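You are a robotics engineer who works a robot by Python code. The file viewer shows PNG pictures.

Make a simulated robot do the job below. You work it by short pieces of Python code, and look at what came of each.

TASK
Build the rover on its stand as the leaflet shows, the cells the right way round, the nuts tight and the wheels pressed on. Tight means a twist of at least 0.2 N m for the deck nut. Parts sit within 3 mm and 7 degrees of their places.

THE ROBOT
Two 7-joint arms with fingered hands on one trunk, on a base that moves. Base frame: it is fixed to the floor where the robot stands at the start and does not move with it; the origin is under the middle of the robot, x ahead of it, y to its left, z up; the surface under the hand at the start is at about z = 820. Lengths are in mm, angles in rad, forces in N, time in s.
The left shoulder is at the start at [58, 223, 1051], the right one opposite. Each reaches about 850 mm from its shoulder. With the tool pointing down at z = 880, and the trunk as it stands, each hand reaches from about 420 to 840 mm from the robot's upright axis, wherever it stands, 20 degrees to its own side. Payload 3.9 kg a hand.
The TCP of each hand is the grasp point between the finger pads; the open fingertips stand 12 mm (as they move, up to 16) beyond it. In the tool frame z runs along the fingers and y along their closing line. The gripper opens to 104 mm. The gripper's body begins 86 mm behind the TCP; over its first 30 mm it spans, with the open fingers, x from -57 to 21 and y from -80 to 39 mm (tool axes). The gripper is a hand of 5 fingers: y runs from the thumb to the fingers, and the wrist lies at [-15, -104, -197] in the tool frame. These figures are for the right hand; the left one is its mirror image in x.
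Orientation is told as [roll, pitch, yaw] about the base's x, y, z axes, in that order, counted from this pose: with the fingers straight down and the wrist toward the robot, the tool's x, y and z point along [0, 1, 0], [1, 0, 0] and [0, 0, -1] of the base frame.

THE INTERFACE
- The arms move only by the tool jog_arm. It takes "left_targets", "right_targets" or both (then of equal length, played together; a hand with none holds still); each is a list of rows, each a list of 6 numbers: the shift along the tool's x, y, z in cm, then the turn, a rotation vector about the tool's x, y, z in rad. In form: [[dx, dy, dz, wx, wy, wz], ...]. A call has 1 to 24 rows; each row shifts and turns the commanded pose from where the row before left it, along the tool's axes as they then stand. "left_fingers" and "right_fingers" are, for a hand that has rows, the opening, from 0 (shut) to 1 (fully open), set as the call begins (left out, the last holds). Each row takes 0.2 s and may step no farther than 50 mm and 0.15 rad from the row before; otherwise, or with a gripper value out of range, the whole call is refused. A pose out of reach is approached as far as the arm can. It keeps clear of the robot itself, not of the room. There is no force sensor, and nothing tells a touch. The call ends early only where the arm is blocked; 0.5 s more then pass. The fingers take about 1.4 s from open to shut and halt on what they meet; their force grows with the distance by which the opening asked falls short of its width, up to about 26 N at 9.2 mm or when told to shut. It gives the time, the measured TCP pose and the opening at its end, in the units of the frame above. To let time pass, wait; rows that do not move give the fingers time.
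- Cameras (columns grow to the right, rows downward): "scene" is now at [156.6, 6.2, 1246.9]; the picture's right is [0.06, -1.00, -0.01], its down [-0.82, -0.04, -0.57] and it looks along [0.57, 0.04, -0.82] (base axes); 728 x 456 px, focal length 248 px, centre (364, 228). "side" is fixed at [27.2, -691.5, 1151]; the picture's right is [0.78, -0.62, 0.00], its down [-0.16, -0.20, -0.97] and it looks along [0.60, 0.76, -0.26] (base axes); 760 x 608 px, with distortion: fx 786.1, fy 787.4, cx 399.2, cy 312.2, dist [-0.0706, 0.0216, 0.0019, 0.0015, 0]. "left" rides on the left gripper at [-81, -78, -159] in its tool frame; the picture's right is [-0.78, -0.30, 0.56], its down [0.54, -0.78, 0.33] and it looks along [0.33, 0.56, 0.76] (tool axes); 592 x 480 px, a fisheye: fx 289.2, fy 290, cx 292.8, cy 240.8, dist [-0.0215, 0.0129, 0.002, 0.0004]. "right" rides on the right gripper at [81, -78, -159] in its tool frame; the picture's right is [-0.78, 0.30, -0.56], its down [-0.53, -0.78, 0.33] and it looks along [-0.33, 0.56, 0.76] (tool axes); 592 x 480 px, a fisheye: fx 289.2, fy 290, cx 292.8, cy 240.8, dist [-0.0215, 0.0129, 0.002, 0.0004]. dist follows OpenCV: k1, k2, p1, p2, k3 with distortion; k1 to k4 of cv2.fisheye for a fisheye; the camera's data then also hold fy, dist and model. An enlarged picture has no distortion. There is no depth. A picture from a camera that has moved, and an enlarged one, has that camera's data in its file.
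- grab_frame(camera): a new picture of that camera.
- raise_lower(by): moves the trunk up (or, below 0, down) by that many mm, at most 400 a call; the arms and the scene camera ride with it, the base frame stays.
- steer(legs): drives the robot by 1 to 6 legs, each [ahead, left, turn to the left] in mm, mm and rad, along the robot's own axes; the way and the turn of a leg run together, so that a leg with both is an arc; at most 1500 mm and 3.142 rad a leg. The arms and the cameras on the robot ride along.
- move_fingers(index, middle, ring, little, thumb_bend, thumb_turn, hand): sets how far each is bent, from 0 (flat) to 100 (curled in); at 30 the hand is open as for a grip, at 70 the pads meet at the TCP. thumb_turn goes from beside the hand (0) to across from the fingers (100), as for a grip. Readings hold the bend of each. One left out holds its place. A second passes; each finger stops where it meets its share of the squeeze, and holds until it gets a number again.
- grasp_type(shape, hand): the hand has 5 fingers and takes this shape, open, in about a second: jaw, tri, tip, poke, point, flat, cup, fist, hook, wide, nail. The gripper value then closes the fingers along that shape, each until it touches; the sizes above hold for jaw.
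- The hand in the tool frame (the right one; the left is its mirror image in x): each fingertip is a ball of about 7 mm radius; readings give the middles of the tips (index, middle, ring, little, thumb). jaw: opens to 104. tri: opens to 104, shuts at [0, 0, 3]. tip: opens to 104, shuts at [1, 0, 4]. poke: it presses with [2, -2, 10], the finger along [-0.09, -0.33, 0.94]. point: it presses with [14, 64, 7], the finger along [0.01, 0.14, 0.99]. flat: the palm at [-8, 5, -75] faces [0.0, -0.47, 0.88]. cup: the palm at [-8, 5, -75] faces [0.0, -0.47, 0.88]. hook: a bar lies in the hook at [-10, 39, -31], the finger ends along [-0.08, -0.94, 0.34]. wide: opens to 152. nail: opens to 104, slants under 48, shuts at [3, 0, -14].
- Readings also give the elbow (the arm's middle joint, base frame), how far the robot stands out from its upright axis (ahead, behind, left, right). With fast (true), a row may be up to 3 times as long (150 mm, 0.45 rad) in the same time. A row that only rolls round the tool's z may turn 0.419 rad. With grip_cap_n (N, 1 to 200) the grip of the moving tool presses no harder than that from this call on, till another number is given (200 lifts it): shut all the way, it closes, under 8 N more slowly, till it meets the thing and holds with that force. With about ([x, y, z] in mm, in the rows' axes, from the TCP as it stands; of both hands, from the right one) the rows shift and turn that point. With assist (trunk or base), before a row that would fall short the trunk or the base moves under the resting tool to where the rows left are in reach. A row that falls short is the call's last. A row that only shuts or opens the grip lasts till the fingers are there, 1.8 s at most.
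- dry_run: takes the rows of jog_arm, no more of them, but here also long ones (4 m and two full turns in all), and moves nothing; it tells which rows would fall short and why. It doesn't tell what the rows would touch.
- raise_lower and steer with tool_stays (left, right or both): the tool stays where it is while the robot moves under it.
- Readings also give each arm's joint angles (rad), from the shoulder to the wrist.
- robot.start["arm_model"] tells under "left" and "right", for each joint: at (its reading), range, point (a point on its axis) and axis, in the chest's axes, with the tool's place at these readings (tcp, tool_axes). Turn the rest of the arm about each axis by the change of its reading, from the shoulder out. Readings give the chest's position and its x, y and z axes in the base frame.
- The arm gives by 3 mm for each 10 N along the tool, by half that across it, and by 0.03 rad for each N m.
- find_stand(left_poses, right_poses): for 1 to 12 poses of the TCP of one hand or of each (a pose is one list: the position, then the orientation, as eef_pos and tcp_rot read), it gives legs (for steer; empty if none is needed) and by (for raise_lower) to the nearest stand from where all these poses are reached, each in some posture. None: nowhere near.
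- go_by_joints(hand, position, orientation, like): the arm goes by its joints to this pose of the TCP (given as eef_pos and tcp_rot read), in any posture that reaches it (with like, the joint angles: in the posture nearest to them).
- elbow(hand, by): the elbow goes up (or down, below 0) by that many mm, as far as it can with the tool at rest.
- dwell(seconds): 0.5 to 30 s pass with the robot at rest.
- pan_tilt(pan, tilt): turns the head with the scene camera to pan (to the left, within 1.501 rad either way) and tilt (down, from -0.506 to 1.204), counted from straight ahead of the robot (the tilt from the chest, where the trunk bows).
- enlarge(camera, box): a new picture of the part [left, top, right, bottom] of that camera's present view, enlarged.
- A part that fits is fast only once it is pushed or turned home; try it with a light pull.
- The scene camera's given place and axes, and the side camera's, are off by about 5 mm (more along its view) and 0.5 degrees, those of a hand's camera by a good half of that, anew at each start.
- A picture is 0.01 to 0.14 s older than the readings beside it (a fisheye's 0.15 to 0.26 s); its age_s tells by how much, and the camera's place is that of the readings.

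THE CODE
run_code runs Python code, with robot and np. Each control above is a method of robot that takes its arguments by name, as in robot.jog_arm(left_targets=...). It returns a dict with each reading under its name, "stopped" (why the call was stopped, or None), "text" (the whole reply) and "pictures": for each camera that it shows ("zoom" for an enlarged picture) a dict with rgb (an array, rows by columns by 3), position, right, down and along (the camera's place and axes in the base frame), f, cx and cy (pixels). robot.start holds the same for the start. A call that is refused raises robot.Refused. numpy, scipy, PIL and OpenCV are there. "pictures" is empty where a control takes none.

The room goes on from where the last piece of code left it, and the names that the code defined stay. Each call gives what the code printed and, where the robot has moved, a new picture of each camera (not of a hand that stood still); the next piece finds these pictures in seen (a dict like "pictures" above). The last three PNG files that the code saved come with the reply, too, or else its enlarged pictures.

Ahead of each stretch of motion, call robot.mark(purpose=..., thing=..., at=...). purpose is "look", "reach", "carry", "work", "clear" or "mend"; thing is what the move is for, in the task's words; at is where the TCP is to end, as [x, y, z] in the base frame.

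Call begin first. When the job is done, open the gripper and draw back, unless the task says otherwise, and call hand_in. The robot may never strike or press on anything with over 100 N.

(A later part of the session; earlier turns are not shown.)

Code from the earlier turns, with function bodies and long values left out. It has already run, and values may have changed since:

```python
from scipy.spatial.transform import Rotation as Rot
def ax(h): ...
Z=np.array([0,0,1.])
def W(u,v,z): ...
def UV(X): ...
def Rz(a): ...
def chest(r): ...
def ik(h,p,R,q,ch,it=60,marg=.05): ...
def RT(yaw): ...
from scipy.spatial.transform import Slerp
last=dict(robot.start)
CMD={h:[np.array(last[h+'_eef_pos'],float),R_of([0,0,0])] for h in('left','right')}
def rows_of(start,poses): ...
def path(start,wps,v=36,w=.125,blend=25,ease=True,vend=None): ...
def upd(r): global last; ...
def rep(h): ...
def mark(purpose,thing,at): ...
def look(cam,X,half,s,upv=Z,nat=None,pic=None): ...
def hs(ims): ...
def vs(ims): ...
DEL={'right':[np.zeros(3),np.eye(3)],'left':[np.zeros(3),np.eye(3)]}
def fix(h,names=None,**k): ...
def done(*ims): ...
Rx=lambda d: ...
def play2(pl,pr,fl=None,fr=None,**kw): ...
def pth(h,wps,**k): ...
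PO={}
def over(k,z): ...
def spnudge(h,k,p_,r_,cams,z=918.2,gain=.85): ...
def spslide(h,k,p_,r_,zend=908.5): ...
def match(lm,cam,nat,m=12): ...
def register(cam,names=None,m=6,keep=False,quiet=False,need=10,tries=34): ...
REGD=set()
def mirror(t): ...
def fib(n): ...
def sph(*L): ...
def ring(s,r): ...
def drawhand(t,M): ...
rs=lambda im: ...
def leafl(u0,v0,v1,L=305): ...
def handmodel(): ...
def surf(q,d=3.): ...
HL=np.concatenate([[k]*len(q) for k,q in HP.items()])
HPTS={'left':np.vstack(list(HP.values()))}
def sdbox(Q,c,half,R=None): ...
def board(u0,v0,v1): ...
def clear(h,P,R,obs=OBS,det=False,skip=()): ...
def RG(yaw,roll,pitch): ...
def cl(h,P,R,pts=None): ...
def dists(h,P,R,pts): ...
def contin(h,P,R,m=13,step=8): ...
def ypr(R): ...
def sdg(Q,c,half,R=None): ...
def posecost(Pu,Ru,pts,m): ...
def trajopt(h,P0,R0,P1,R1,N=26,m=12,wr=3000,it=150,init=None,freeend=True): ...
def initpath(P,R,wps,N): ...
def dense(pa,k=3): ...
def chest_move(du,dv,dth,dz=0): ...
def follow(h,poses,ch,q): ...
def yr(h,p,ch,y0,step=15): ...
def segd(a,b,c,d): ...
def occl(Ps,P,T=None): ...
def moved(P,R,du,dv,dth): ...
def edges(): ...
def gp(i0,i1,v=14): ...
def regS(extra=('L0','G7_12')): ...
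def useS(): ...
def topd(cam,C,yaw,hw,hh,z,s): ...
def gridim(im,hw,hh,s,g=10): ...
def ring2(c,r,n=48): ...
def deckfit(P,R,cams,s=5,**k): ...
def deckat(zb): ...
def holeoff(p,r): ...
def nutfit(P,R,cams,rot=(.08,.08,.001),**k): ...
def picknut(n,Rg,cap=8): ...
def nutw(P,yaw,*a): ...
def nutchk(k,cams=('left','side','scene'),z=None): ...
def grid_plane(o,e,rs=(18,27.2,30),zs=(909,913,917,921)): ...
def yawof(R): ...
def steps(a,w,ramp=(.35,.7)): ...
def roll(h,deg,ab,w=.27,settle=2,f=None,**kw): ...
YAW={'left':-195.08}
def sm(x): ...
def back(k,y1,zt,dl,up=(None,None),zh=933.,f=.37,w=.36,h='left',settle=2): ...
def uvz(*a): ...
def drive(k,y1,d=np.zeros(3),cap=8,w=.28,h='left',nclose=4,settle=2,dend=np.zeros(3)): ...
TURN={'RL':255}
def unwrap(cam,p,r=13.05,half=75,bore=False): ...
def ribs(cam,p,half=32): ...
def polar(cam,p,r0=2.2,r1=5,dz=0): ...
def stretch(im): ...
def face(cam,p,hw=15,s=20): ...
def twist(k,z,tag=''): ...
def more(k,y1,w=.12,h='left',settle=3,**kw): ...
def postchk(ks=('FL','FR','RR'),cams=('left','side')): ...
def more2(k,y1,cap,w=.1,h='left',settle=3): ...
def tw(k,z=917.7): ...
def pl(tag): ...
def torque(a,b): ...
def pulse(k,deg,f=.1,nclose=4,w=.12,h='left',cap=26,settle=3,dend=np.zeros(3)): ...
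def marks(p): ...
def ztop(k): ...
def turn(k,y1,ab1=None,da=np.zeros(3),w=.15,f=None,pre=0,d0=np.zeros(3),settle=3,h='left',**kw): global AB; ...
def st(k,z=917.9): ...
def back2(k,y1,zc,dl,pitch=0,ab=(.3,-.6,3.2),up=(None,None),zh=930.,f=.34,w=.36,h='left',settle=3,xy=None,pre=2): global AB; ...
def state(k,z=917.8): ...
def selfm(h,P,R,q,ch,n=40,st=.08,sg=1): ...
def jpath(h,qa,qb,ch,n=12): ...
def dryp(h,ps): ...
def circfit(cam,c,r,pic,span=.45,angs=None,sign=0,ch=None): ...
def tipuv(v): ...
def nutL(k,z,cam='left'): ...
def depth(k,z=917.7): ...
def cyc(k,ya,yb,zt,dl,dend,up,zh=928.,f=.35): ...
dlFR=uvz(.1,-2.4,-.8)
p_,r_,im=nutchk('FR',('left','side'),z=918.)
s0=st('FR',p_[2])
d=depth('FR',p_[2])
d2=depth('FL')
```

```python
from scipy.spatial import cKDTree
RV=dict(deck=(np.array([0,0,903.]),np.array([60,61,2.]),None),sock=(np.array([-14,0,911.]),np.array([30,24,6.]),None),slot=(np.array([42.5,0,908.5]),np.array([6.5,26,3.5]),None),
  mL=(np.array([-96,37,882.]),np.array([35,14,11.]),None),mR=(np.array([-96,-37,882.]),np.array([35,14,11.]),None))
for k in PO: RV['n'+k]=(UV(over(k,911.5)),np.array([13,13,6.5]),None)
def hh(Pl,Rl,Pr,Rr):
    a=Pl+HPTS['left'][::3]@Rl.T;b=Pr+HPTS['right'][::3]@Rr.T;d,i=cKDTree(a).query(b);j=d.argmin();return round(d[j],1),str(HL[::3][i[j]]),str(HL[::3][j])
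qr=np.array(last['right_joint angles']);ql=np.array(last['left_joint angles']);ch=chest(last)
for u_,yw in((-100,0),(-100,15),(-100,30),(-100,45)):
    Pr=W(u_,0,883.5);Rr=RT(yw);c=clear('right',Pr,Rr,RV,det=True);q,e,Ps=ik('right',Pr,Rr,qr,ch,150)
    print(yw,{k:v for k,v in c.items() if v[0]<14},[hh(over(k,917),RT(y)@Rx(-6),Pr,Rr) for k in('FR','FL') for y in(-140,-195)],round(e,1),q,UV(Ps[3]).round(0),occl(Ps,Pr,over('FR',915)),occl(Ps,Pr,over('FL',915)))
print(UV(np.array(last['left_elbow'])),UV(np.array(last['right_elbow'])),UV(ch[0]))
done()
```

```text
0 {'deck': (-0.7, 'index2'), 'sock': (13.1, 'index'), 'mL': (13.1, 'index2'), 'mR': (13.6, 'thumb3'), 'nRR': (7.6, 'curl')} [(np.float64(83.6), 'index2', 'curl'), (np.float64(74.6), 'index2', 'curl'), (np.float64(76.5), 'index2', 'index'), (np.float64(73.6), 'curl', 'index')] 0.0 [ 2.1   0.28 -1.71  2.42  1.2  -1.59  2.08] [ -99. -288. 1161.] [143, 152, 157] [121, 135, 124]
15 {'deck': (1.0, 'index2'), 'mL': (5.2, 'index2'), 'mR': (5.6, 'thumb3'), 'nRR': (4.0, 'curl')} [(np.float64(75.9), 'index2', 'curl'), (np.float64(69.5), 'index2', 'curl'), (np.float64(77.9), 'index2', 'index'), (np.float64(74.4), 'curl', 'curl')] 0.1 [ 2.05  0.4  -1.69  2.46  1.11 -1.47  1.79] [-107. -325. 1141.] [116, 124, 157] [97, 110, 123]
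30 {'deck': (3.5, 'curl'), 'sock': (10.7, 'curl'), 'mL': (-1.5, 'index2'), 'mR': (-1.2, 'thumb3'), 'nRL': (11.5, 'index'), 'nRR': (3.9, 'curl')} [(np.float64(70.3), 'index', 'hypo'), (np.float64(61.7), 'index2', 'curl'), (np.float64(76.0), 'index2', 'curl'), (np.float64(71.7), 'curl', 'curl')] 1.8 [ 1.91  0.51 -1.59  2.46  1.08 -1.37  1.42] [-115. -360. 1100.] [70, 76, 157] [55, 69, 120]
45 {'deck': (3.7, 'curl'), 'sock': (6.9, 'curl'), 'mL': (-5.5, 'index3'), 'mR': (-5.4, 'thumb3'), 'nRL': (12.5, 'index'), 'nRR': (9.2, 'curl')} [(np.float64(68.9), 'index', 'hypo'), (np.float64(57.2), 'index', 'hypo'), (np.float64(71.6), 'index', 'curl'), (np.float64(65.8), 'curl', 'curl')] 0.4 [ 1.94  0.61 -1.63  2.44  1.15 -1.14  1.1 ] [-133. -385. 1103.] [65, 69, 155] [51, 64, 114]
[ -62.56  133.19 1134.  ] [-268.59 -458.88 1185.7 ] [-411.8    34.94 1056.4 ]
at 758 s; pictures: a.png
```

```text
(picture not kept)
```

```python
def wind(k,y1,zc,dl,pitch,ab,w=.14,pre=2):
    c0,R0=CMD['left'];y0=YAW['left'];ab=np.array(ab,float);a0=c0+R0@ab;a1=over(k,zc)-dl
    ys=y0+np.degrees(np.cumsum(steps(np.radians(y1-y0),w,(.3,.7))));ps=[(c0+.15*(i+1)*Z,R0) for i in range(pre)];sl=Slerp([0,1],Rot.from_matrix([RT(y0).T@R0,Rx(pitch)]))
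    for y in ys:
        t=float(np.clip((y-y0)/(y1-y0),0,1));R=RT(y)@sl(t).as_matrix();ps.append((a0+(a1-a0)*sm(t)-R@ab,R))
    return ps
pl=wind('FR',-142,914.9,uvz(-.6,-2.4,0),-6,(2.4,-3.5,3.2),w=.13,pre=3)
DEL['right']=[uvz(1,0,0),np.eye(3)];RS=RT(4);PS=W(-100,0,883.5)
pr=pth('right',[(W(-85,-90,1010),RT(8)),(W(-98,-8,935),RS,24),(PS+14*Z,RS,10)])
n=max(len(pl),len(pr));print(len(pl),len(pr));pl_=pl+[pl[-1]]*(n-len(pl));pr_=pr+[pr[-1]]*(n-len(pr))
print(robot.dry_run(left_targets=rows_of(CMD['left'],pl_),right_targets=rows_of(CMD['right'],pr_))['text'][:600])
for p in pr: print(UV(p[0]).round(0),clear('right',*p,RV),hh(*pl[-1],*p))
R1=pl[-1][1];a0=pl[-1][0]+R1@[2.4,3,3.2]
for y1 in(-185,-192,-198):
    ps=[pl[-1]]+[(a0-Rz(np.radians(y+142))@R1@[2.4,3,3.2],Rz(np.radians(y+142))@R1) for y in np.linspace(-142,y1,8)[1:]];print(y1,dryp('left',ps)[:150])
done()
```

```text
13 20
every row is in reach
left fingertips at the last pose, as now bent (base frame): [[522.0, -130.0, 915.0], [529.0, -145.0, 916.0], [560.0, -149.0, 982.0], [566.0, -160.0, 988.0], [554.0, -124.0, 913.0]]
right fingertips at the last pose, as now bent (base frame): [[431.0, -56.0, 894.0], [404.0, -61.0, 946.0], [399.0, -76.0, 954.0], [396.0, -87.0, 960.0], [386.0, -49.0, 895.0]]
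[  -3. -338. 1221.] 392.9 (np.float64(311.4), 'hypo', 'index3')
[ -11. -314. 1200.] 362.8 (np.float64(282.3), 'hypo', 'index3')
[ -20. -288. 1178.] 330.1 (np.float64(251.0), 'hypo', 'index3')
[ -29. -262. 1156.] 296.1 (np.float64(220.0), 'palm', 'index3')
[ -37. -236. 1134.] 262.2 (np.float64(189.9), 'palm', 'index3')
[ -46. -210. 1112.] 228.6 (np.float64(161.5), 'palm', 'index3')
[ -55. -183. 1089.] 195.4 (np.float64(135.4), 'palm', 'index3')
[ -64. -157. 1067.] 162.8 (np.float64(112.4), 'palm', 'index3')
[ -72. -131. 1045.] 130.8 (np.float64(91.8), 'palm', 'index2')
[ -81. -106. 1023.] 100.5 (np.float64(78.1), 'index', 'index2')
[ -87.  -83. 1004.] 75.8 (np.float64(67.5), 'index', 'index2')
[-90. -65. 988.] 58.2 (np.float64(63.7), 'index', 'index2')
[-93. -48. 972.] 43.0 (np.float64(64.7), 'index', 'index2')
[-95. -31. 956.] 29.4 (np.float64(68.2), 'index', 'curl')
[-98. -15. 941.] 26.2 (np.float64(72.0), 'index', 'curl')
[-99.  -7. 929.] 18.3 (np.float64(75.1), 'index', 'curl')
[-100.   -5.  919.] 12.6 (np.float64(76.0), 'index', 'curl')
[-100.   -3.  909.] 8.2 (np.float64(77.0), 'index', 'curl')
[-101.   -1.  901.] 4.1 (np.float64(77.9), 'index', 'curl')
[-101.    0.  898.] 2.9 (np.float64(78.2), 'index', 'curl')
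-185 left hand would fall short: row 8 (row 8: joint 5, 6 at its end (1 is at the shoulder); short by 2.0 mm and 0.052 rad; no clear posture reaches the la
-192 left hand would fall short: row 7, 8 (row 7: joint 5, 6 at its end (1 is at the shoulder); short by 2.0 mm and 0.052 rad; no clear posture reaches the
-198 left hand would fall short: row 7, 8 (row 7: joint 5, 6 at its end (1 is at the shoulder); short by 2.0 mm and 0.14 rad; no clear posture reaches the
at 758 s; pictures: scene, side, a.png
```

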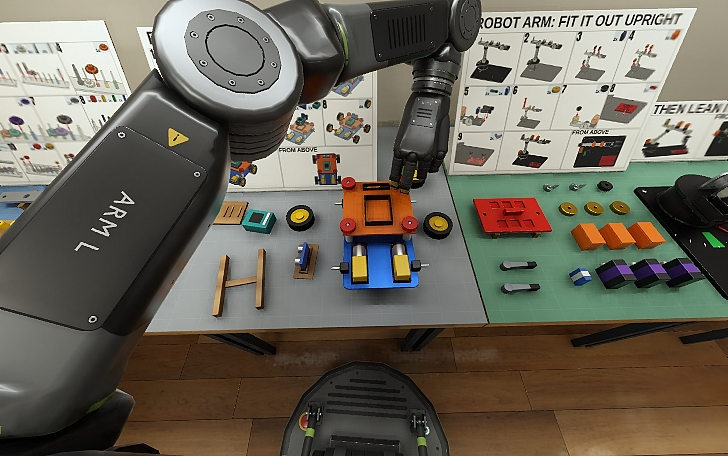

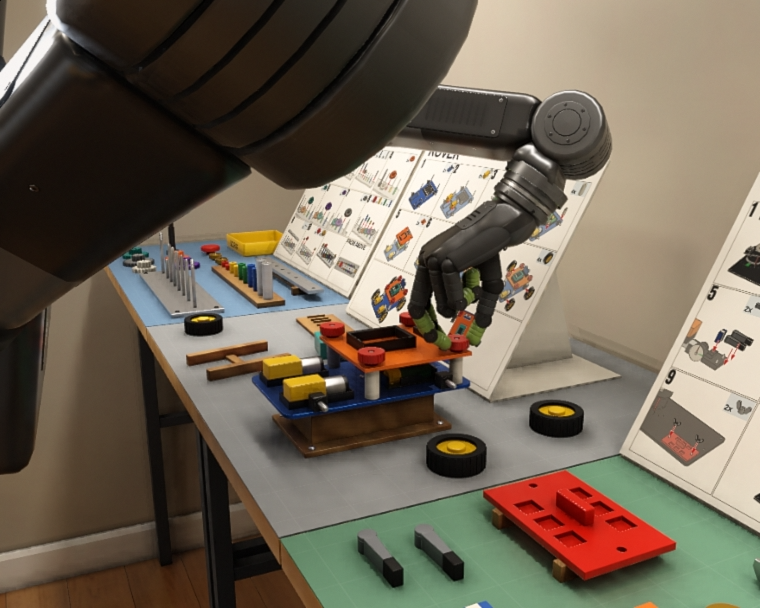

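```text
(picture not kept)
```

```python
PS=W(-104,0,883.5)
pr=pth('right',[(W(-88,-90,1010),RT(8)),(W(-102,-8,940),RS,24),(PS+24*Z,RS,10)])
pl=[pl[0]]*0+pl
mark('reach','chassis, to hold it down',PS)
n=max(len(pl),len(pr));play2(pl+[pl[-1]]*(n+2-len(pl)),pr+[pr[-1]]*(n+2-len(pr)),fl=.35,fr=0.,grip_cap_n=200);YAW['left']=-142
fix('right');print(last['right_fingertips'])
s0=st('FR',918.);d=depth('FR',918.);print(UV(s0['P']))
done(vs([s0['im'],hs([s0['v'],d])]),look('side',W(-80,0,895),(70,45),7)['rgb'],look('right',W(-90,0,885),(70,55),6)['rgb'])
```

```text
left t 762.9 cmd [ 43.61 -48.03 918.45] meas-cmd [-1.72 -1.17  0.95] rot(mrad) [ 4.  -0.3 -5.8] w 36.5 q [ 1.88  0.15 -1.64  1.09  2.46 -1.52 -1.48]
right t 762.9 cmd [-105.     0.   907.5] meas-cmd [ 0.16 -1.02  0.3 ] rot(mrad) [ 0.   0.  -0.6] w 0.2 q [ 2.17  0.33 -1.66  2.45  1.28 -1.54  2.  ]
right reg n 10 med 0.06 bad [] e [-1.33  0.85 -0.06]
right true [-103.48   -0.26  909.62] true-cmd [ 1.52 -0.26  2.12] rot mrad [0.5 2.  0. ]
[[1.7, 2.2, 4.3], [-8.7, -3.9, -47.9], [-25.1, -6.7, -55.1], [-35.7, -8.4, -62.2], [-2.3, -9.1, 4.0]]
yaw -142 twist -6.0 d [-0.14 -1.95  0.86] axis in tool [ 2.74 -3.99  5.52] rib 9.1 tips [-8.9 24.8  4.1] [ 8.1 24.7  3.9] [  0.1 -26.1   2.7] z [917.8, 918.0, 913.9]
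   nut [ 47.83 -50.07] marks 82.8 q 0.25
FR depth 0.913 cross -0.008  r 3.38 1.98 e 0.011 0.014 tan 0.81
[ 43.47 -49.98 919.3 ]
at 766 s; pictures: scene, right, left, side, a.png, b.png, c.png
```

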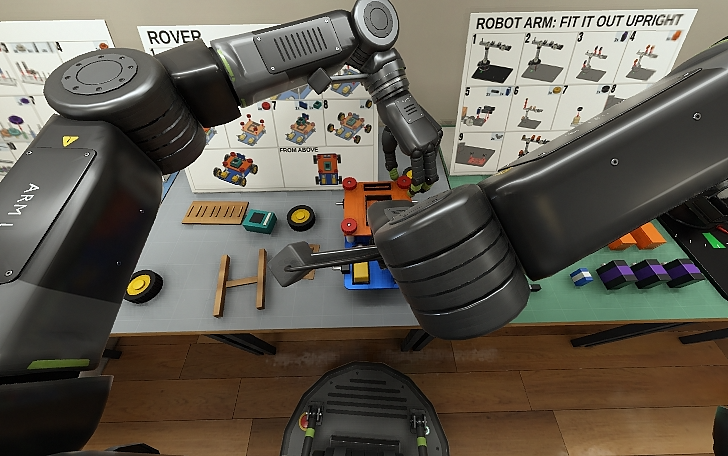

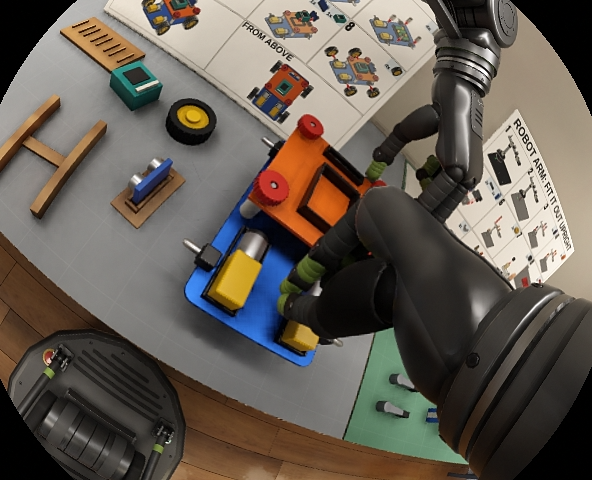

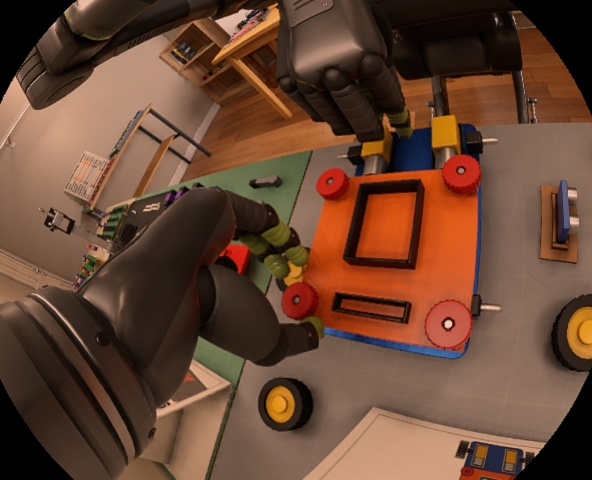

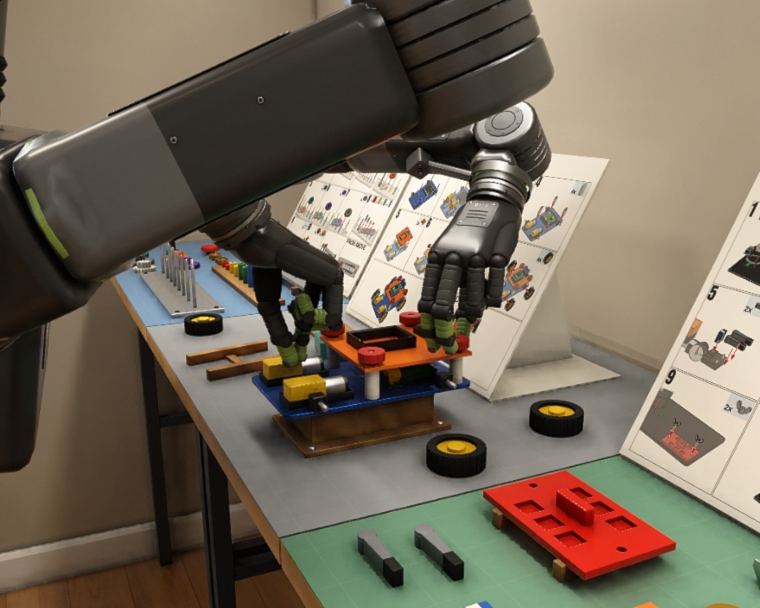

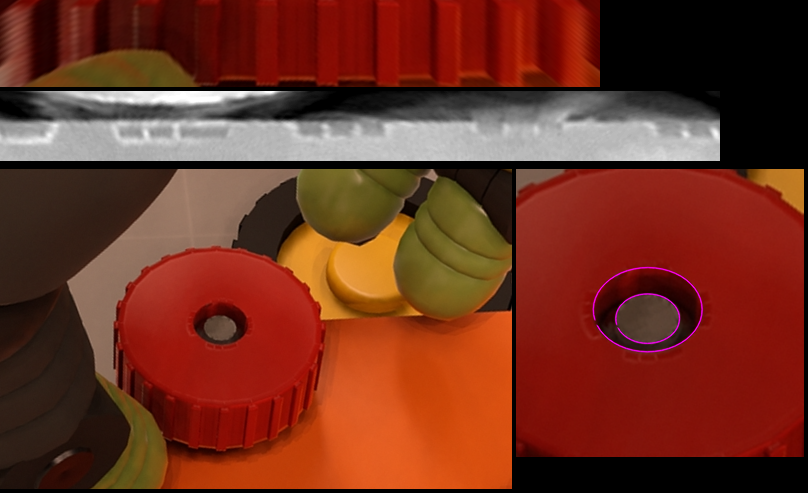

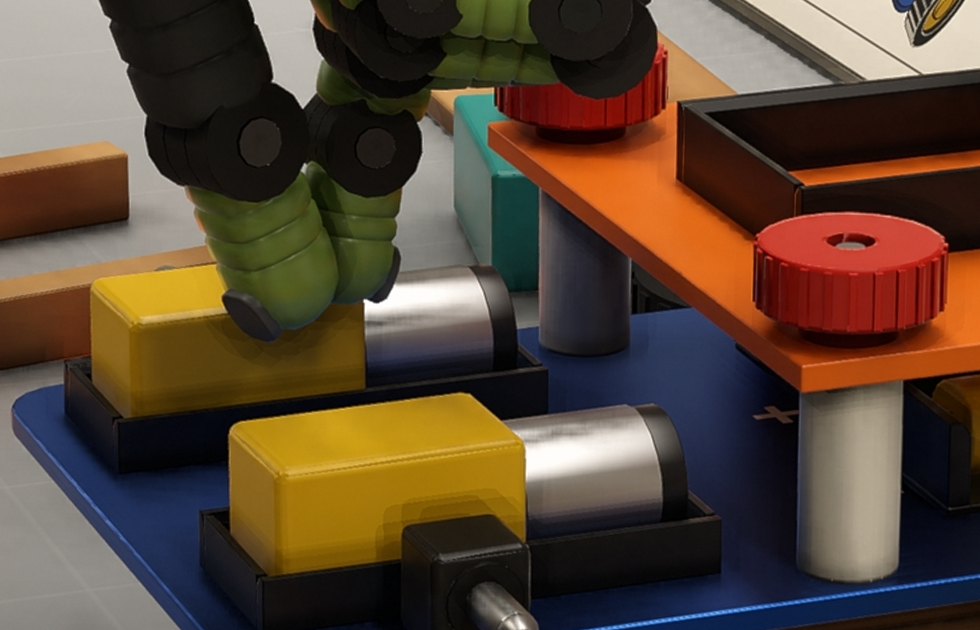

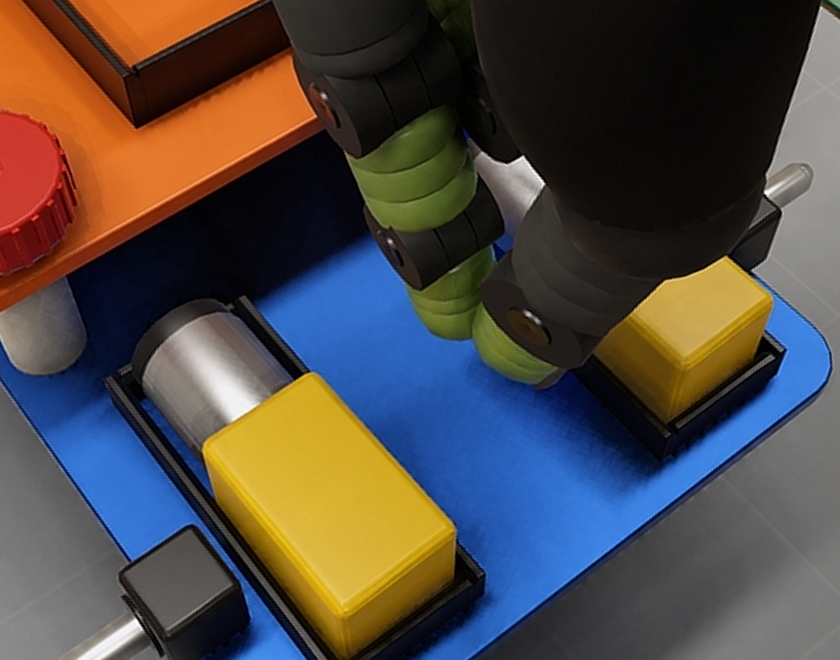

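```python
cr_,Rr_=CMD['right'];cl_,Rl_=CMD['left'];mark('work','chassis, to hold it down',PS)
g=cr_+uvz(1,0,0);g[2]=874.6
pr=path(CMD['right'],[(g+9*Z,Rr_,8),(g,Rr_,2.5)]);pl=path(CMD['left'],[(cl_-1.3*Z,Rl_,.7)])
n=max(len(pl),len(pr));play2(pl+[pl[-1]]*(n+2-len(pl)),pr+[pr[-1]]*(n+2-len(pr)),fr=.06)
fix('right');print(last['right_fingertips'])
s0=st('FR',918.);print(UV(s0['P']))
done(s0['v'],look('side',W(-80,0,895),(70,45),7)['rgb'],look('right',W(-90,0,885),(70,55),6)['rgb'])
```

```text
left t 768.6 cmd [ 43.61 -48.03 917.15] meas-cmd [-2.87 -1.52  1.25] rot(mrad) [ 4.  -0.3 -5.8] w 36.5 q [ 1.87  0.16 -1.64  1.09  2.45 -1.52 -1.49]
right t 768.6 cmd [-104.     0.   874.6] meas-cmd [-1.06 -0.46  7.  ] rot(mrad) [5.9 1.4 2.4] w 5.8 q [ 2.11  0.31 -1.73  2.46  1.17 -1.54  2.04]
right reg n 10 med 0.05 bad [] e [-0.44  0.42 -0.08]
right true [-103.63    0.17  882.84] true-cmd [0.37 0.17 8.24] rot mrad [6.1 2.  1.4]
[[1.9, 7.6, 4.4], [-9.5, -4.1, -46.6], [-24.1, -7.0, -55.1], [-37.7, -8.4, -61.1], [-1.0, -11.0, 3.5]]
yaw -142 twist -5.9 d [-0.84 -0.53  0.84] axis in tool [ 4.39 -3.61  4.23] rib 9.0 tips [-8.9 24.8  4.1] [ 8.1 24.7  3.9] [  0.1 -26.1   2.7] z [916.5, 916.7, 912.6]
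   nut [ 47.94 -50.1 ] marks 80.4 q 0.28
[ 42.77 -48.56 917.99]
at 769 s; pictures: scene, right, side, a.png, b.png, c.png
```

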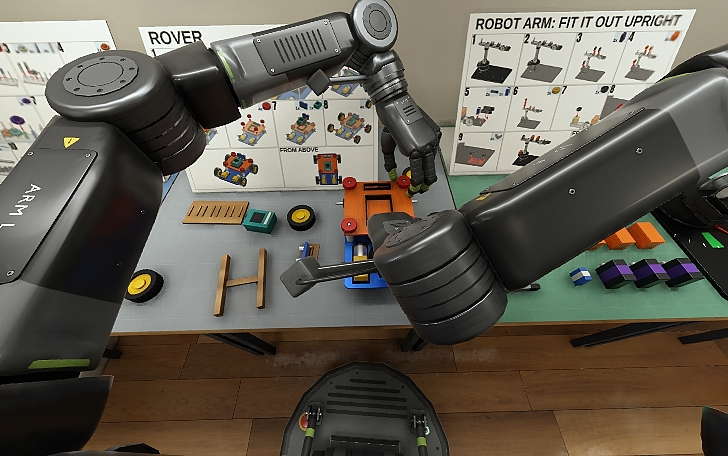

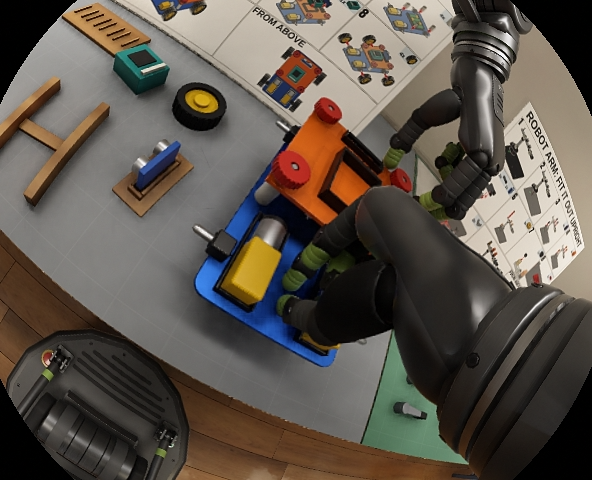

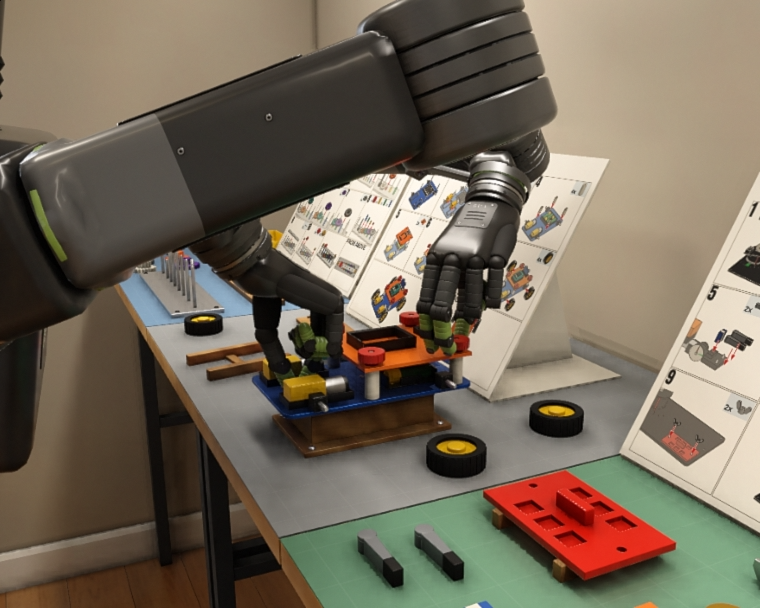

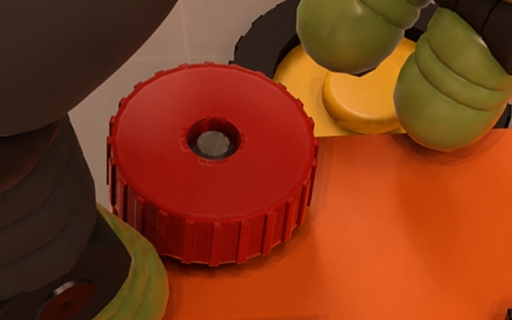

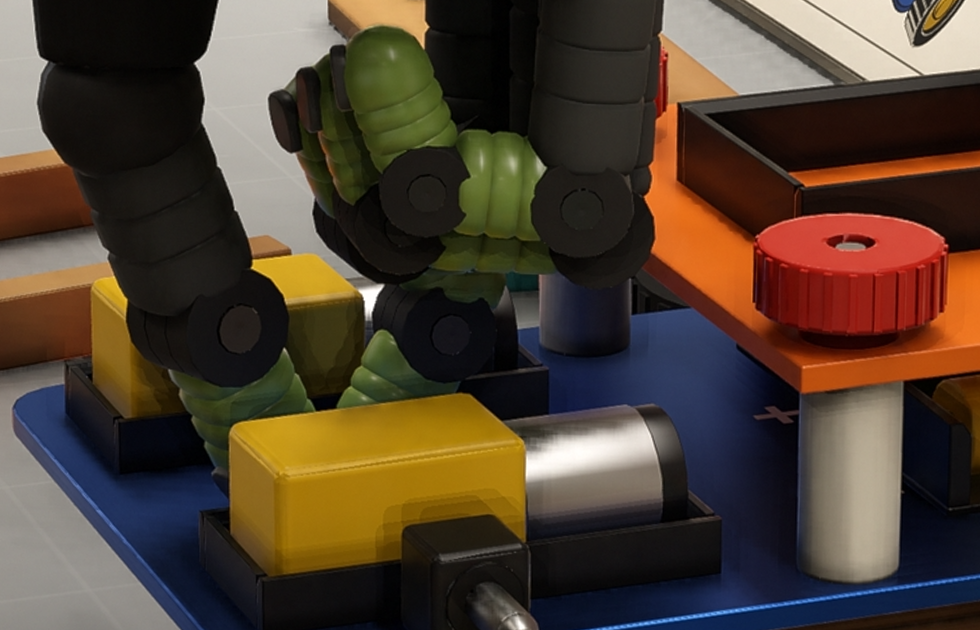

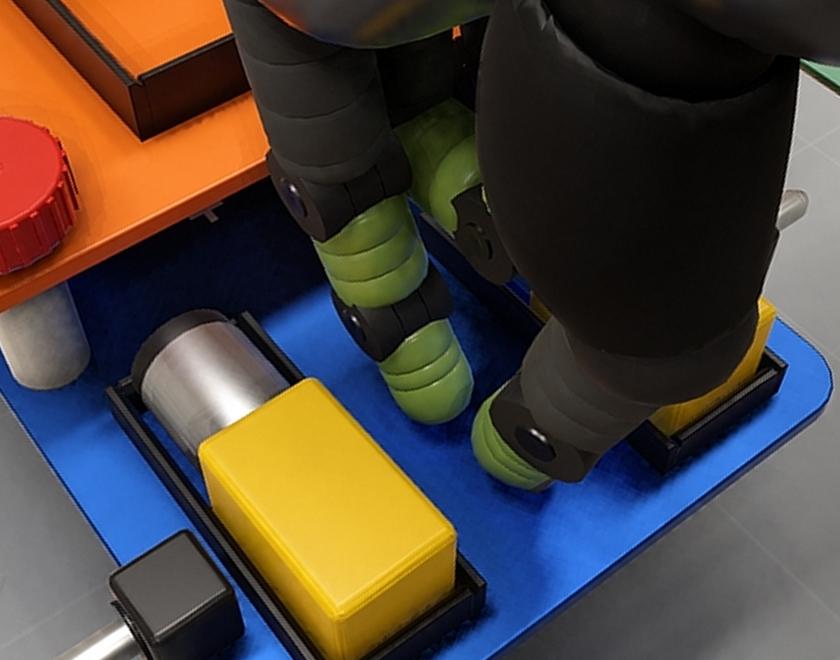

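```python
AB=s0['a'].copy();mark('work','deck nut, front right',over('FR',918))
turn('FR',-142,ab1=AB+[-1.8,0,0],pre=2,settle=0,grip_cap_n=200);g0=CMD['left'][0].copy()
r=upd(robot.move_fingers(index=69,middle=69,thumb_bend=68,thumb_turn=100,hand='left'));rep('left');print(last['left_bend'])
s1=st('FR',918.);print(UV(s1['P']));done(vs([s0['im'],s1['im']]),s1['v'],hs([look(c,over('FR',912),(35,28),8)['rgb'] for c in('side','right')]))
```

```text
left t 769.5 cmd [ 44.72 -49.45 917.15] meas-cmd [-3.3  -1.8   0.45] rot(mrad) [ 4.  -0.3 -7.8] w 36.5 q [ 1.87  0.15 -1.63  1.07  2.45 -1.53 -1.49]
left t 770.7 cmd [ 44.72 -49.45 917.15] meas-cmd [-2.5   0.63  1.25] rot(mrad) [ 4.8  0.3 -4.9] w 20.6 q [ 1.87  0.15 -1.63  1.07  2.45 -1.53 -1.48]
[63.0, 64.0, 95.0, 96.0, 67.0, 100.0]
yaw -142 twist -3.3 d [-0.11 -0.76  2.7 ] axis in tool [ 2.39 -2.64  6.19] rib 7.9 tips [-5.9 13.9  5.6] [12.  13.   6.7] [ -0.1 -21.    5. ] z [915.8, 914.5, 912.7]
   nut [ 47.62 -50.85] marks 86.4 q 0.31
[ 44.61 -50.21 919.85]
at 771 s; pictures: scene, left, side, a.png, b.png, c.png
```

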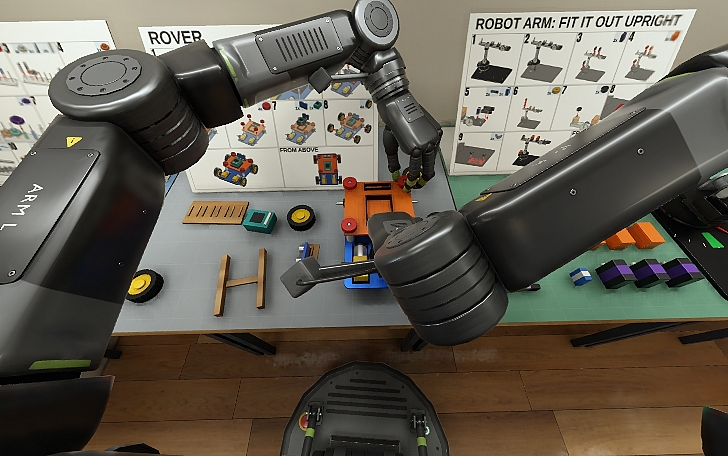

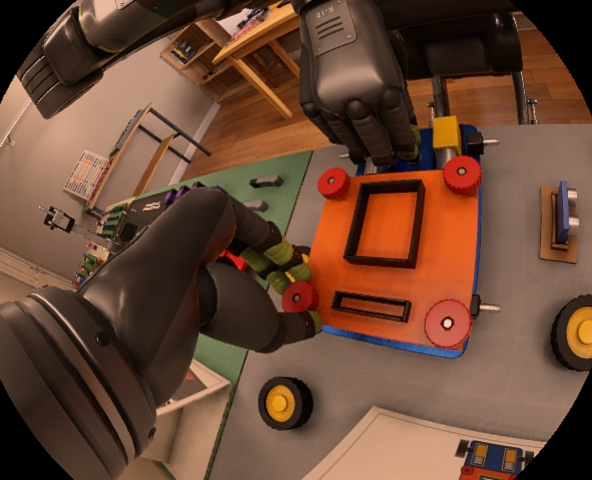

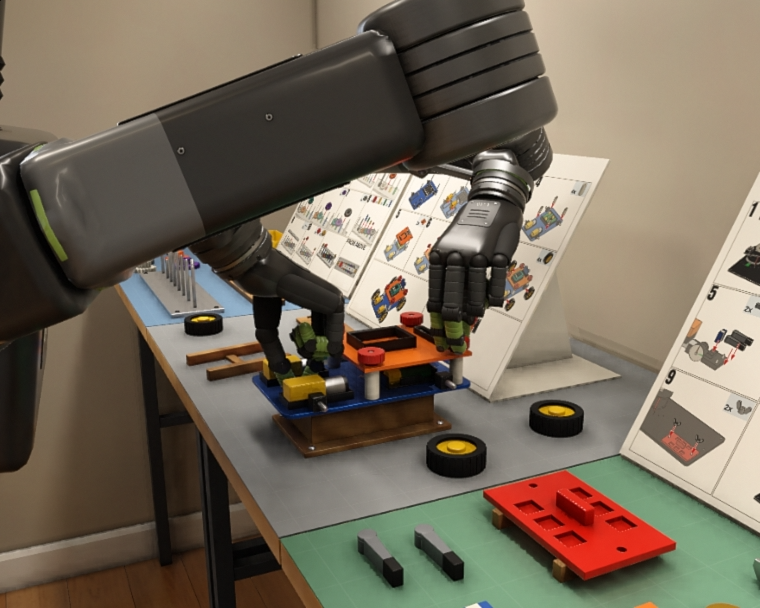

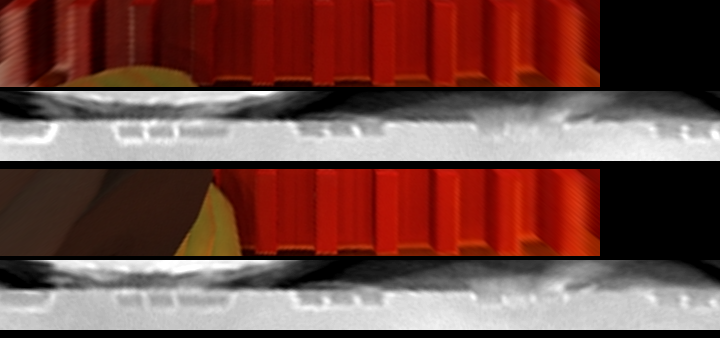

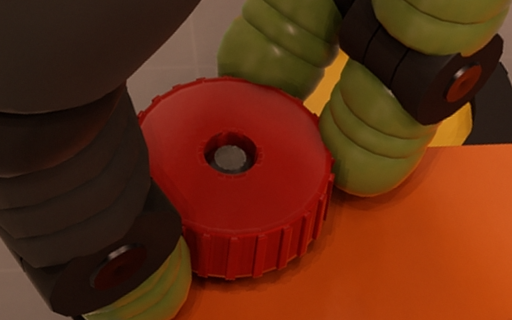

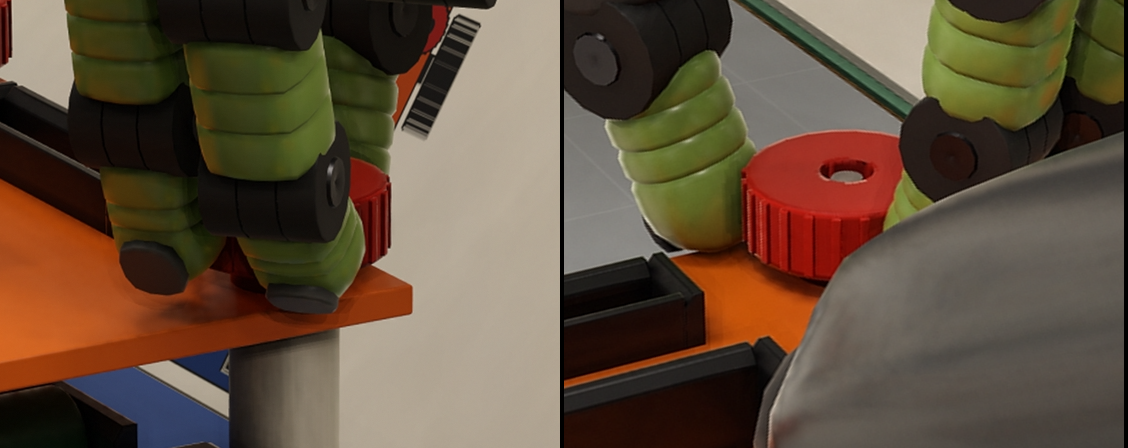

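```python
turn('FR',-158,ab1=AB+[0,4.,0],pre=2,d0=.2*Z,w=.1);print(last['left_bend'])
s2=st('FR',917.95);d=depth('FR',917.95);done(vs([s1['im'],s2['im']]),s2['v'],hs([look(c,over('FR',912),(35,28),8)['rgb'] for c in('side','right')]))
```

```text
left t 773.0 cmd [ 48.6  -46.84 916.93] meas-cmd [-3.73 -0.49  2.17] rot(mrad) [ 2.5  4.5 -5.6] w 10.5 q [ 1.85  0.01 -1.61  0.84  2.42 -1.8  -1.74]
[66.0, 66.0, 95.0, 96.0, 68.0, 100.0]
yaw -158 twist -3.5 d [-1.11 -1.15  2.83] axis in tool [2.75 0.15 6.45] rib 8.9 tips [-6.  10.2  5.4] [10.6 10.6  5. ] [ -1.3 -13.9   3.7] z [915.5, 915.9, 914.6]
   nut [ 47.73 -50.83] marks 83.5 q 0.52
FR depth 0.915 cross -0.001  r 3.38 1.98 e 0.011 0.009 tan 0.83
at 773 s; pictures: scene, right, left, side, a.png, b.png, c.png
```

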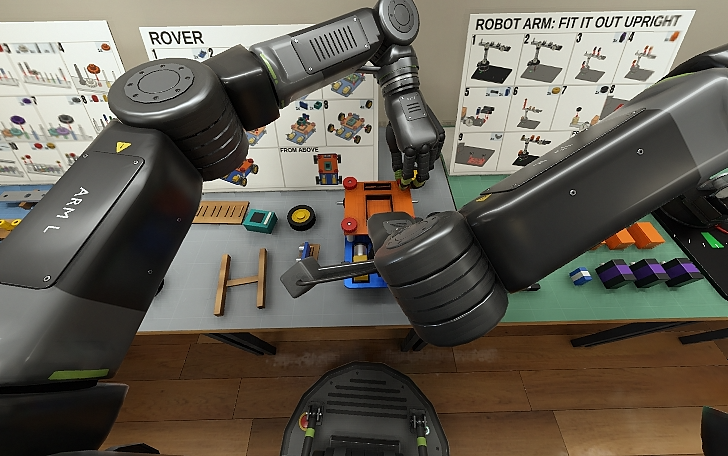

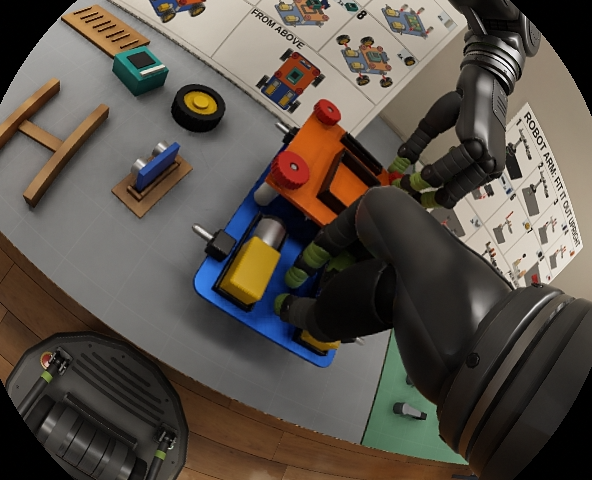

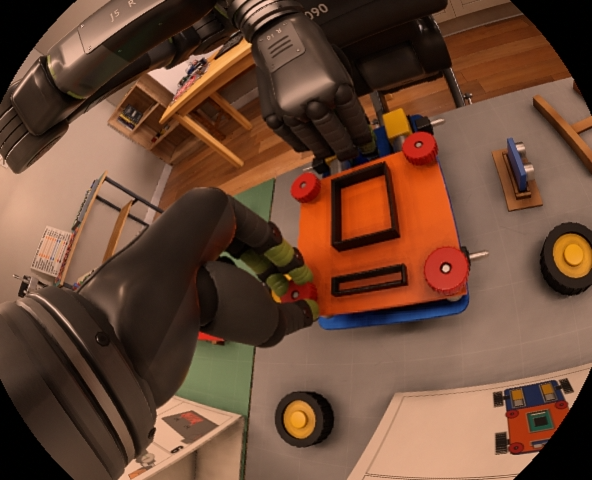

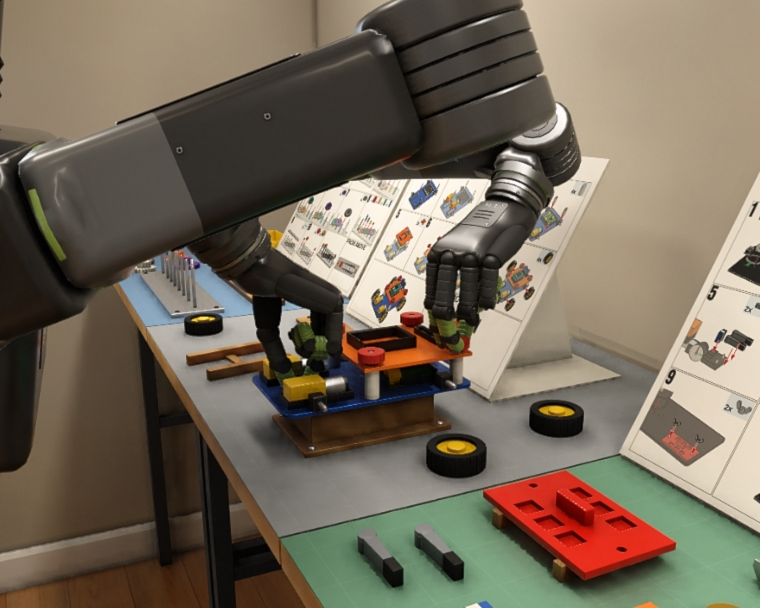

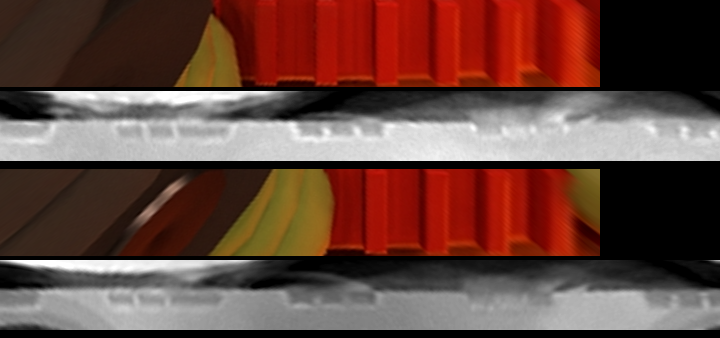

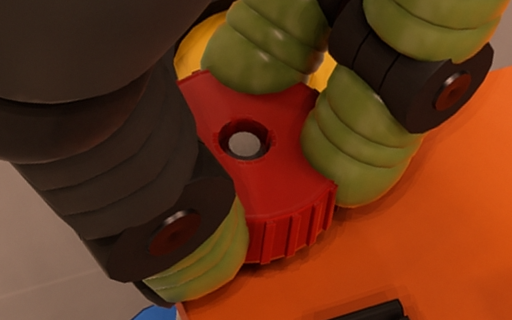

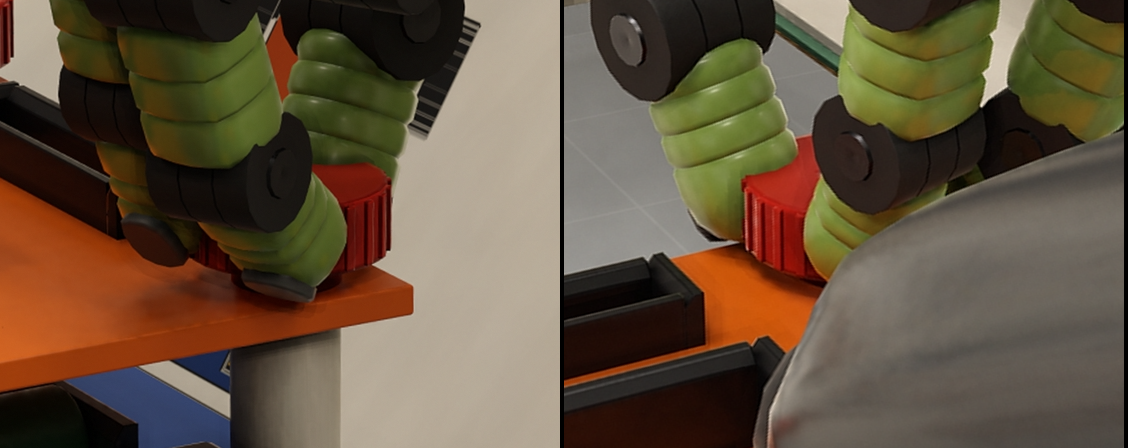

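```python
turn('FR',-172,pre=2,d0=-1.8*Z,da=-1.*Z,w=.1);print(last['left_bend'])
s3=st('FR',917.95);d=depth('FR',917.95);done(vs([s2['im'],s3['im']]),s3['v'],hs([look(c,over('FR',912),(35,28),8)['rgb'] for c in('side','right')]))
```

```text
left t 775.4 cmd [ 49.26 -46.87 914.13] meas-cmd [-4.26 -1.05  3.07] rot(mrad) [ 2.3 -2.4  0.8] w 12.1 q [ 1.84 -0.12 -1.6   0.67  2.35 -1.99 -1.97]
[65.0, 66.0, 95.0, 96.0, 68.0, 100.0]
yaw -172 twist 2.7 d [-1.4  -1.88  4.34] axis in tool [2.   0.04 5.15] rib 7.4 tips [-7.1 11.4  5.4] [12.4 12.1  4.2] [ -1.3 -13.9   3.7] z [914.3, 915.5, 913.4]
   nut [ 47.59 -50.81] marks 66.7 q 0.52
FR depth 0.902 cross 0.003  r 3.38 1.98 e 0.012 0.011 tan 0.83
at 775 s; pictures: scene, right, left, side, a.png, b.png, c.png
```

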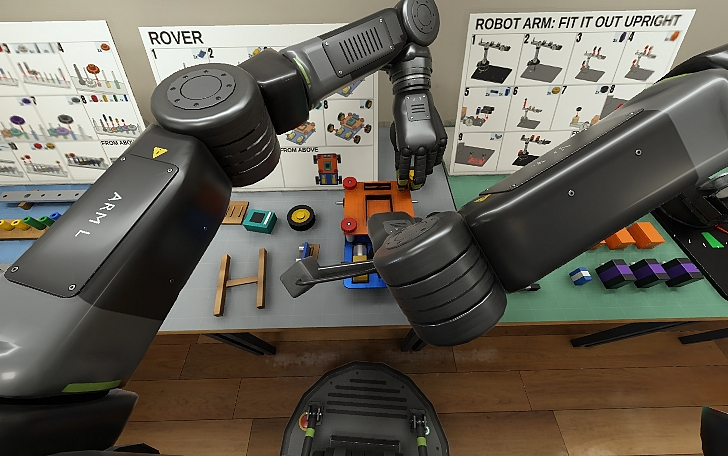

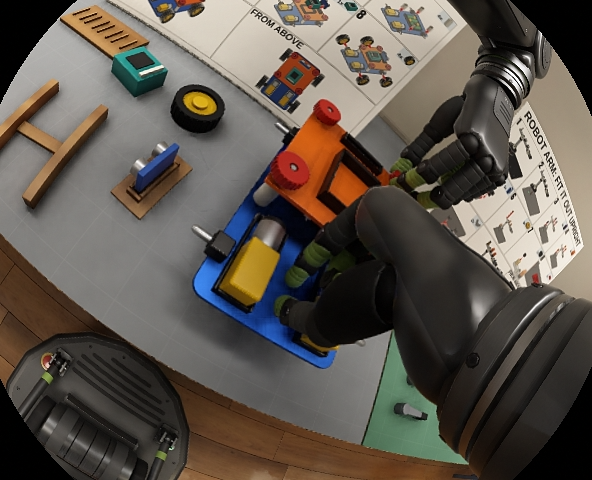

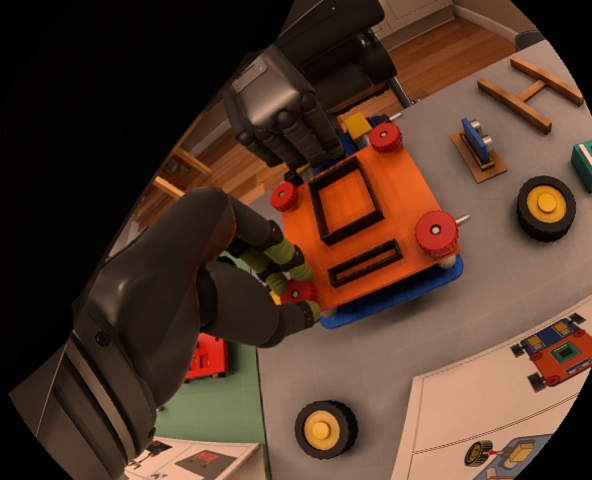

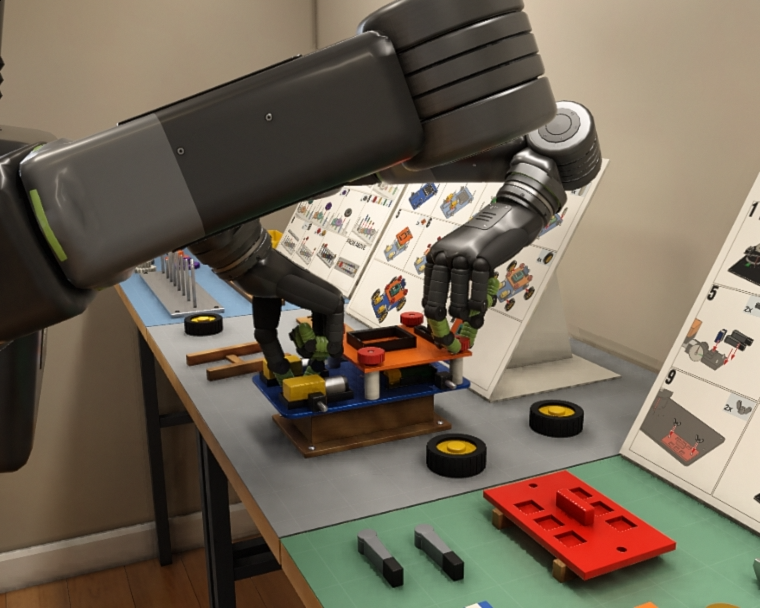

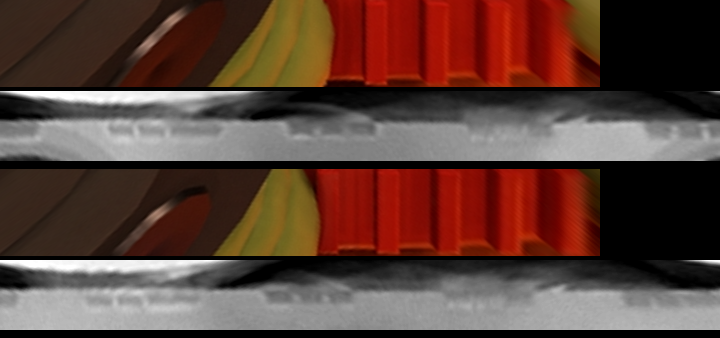

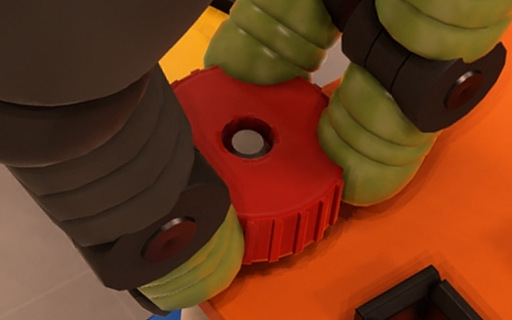

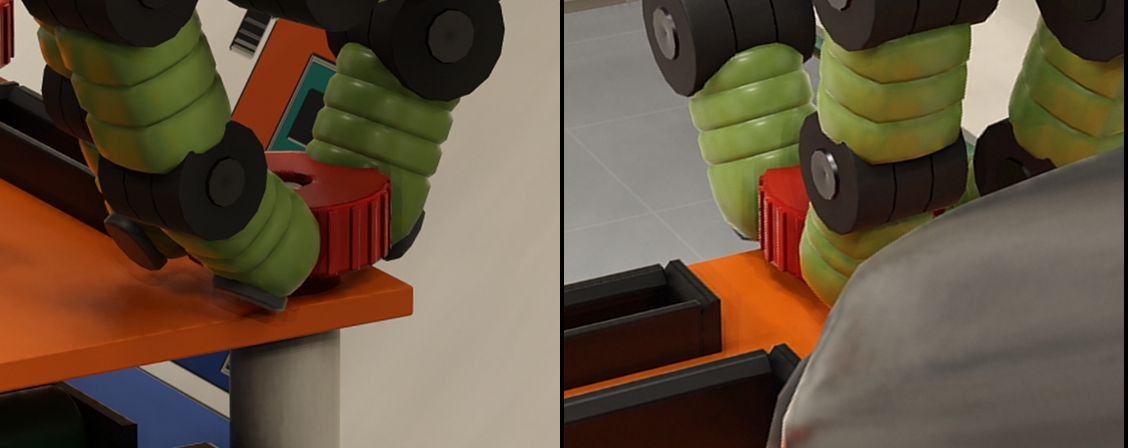

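```python
import inspect,time
print(AB,YAW,TURN,DEL)
REGD.clear()
s4=st('FR');d=depth('FR')
done(s4['im'],hs([s4['v'],d]),robot.grab_frame(camera='side')['pictures']['side']['rgb'])
```

```text
[2.59 0.39 4.23] {'left': -172} {'RL': 1826, 'RR': 1630, 'FL': 1524, 'FR': 1499} {'right': [array([0.4 , 0.09, 8.24]), array([[ 1.  , -0.  ,  0.  ],
       [ 0.  ,  1.  , -0.01],
       [-0.  ,  0.01,  1.  ]])], 'left': [array([-0.91, -2.84,  0.08]), array([[ 1.  ,  0.  ,  0.01],
       [-0.  ,  1.  ,  0.  ],
       [-0.01, -0.  ,  1.  ]])]}
yaw -172 twist 2.7 d [-1.41 -1.89  4.33] axis in tool [1.99 0.03 5.19] rib 7.4 tips [-7.1 11.4  5.4] [12.4 12.1  4.2] [ -1.3 -13.9   3.7] z [914.3, 915.5, 913.4]
   nut [ 47.58 -50.81] marks 65.9 q 0.52
FR depth 0.892 cross -0.000  r 3.38 1.98 e 0.011 0.009 tan 0.83
at 775 s; pictures: a.png, b.png, c.png
```

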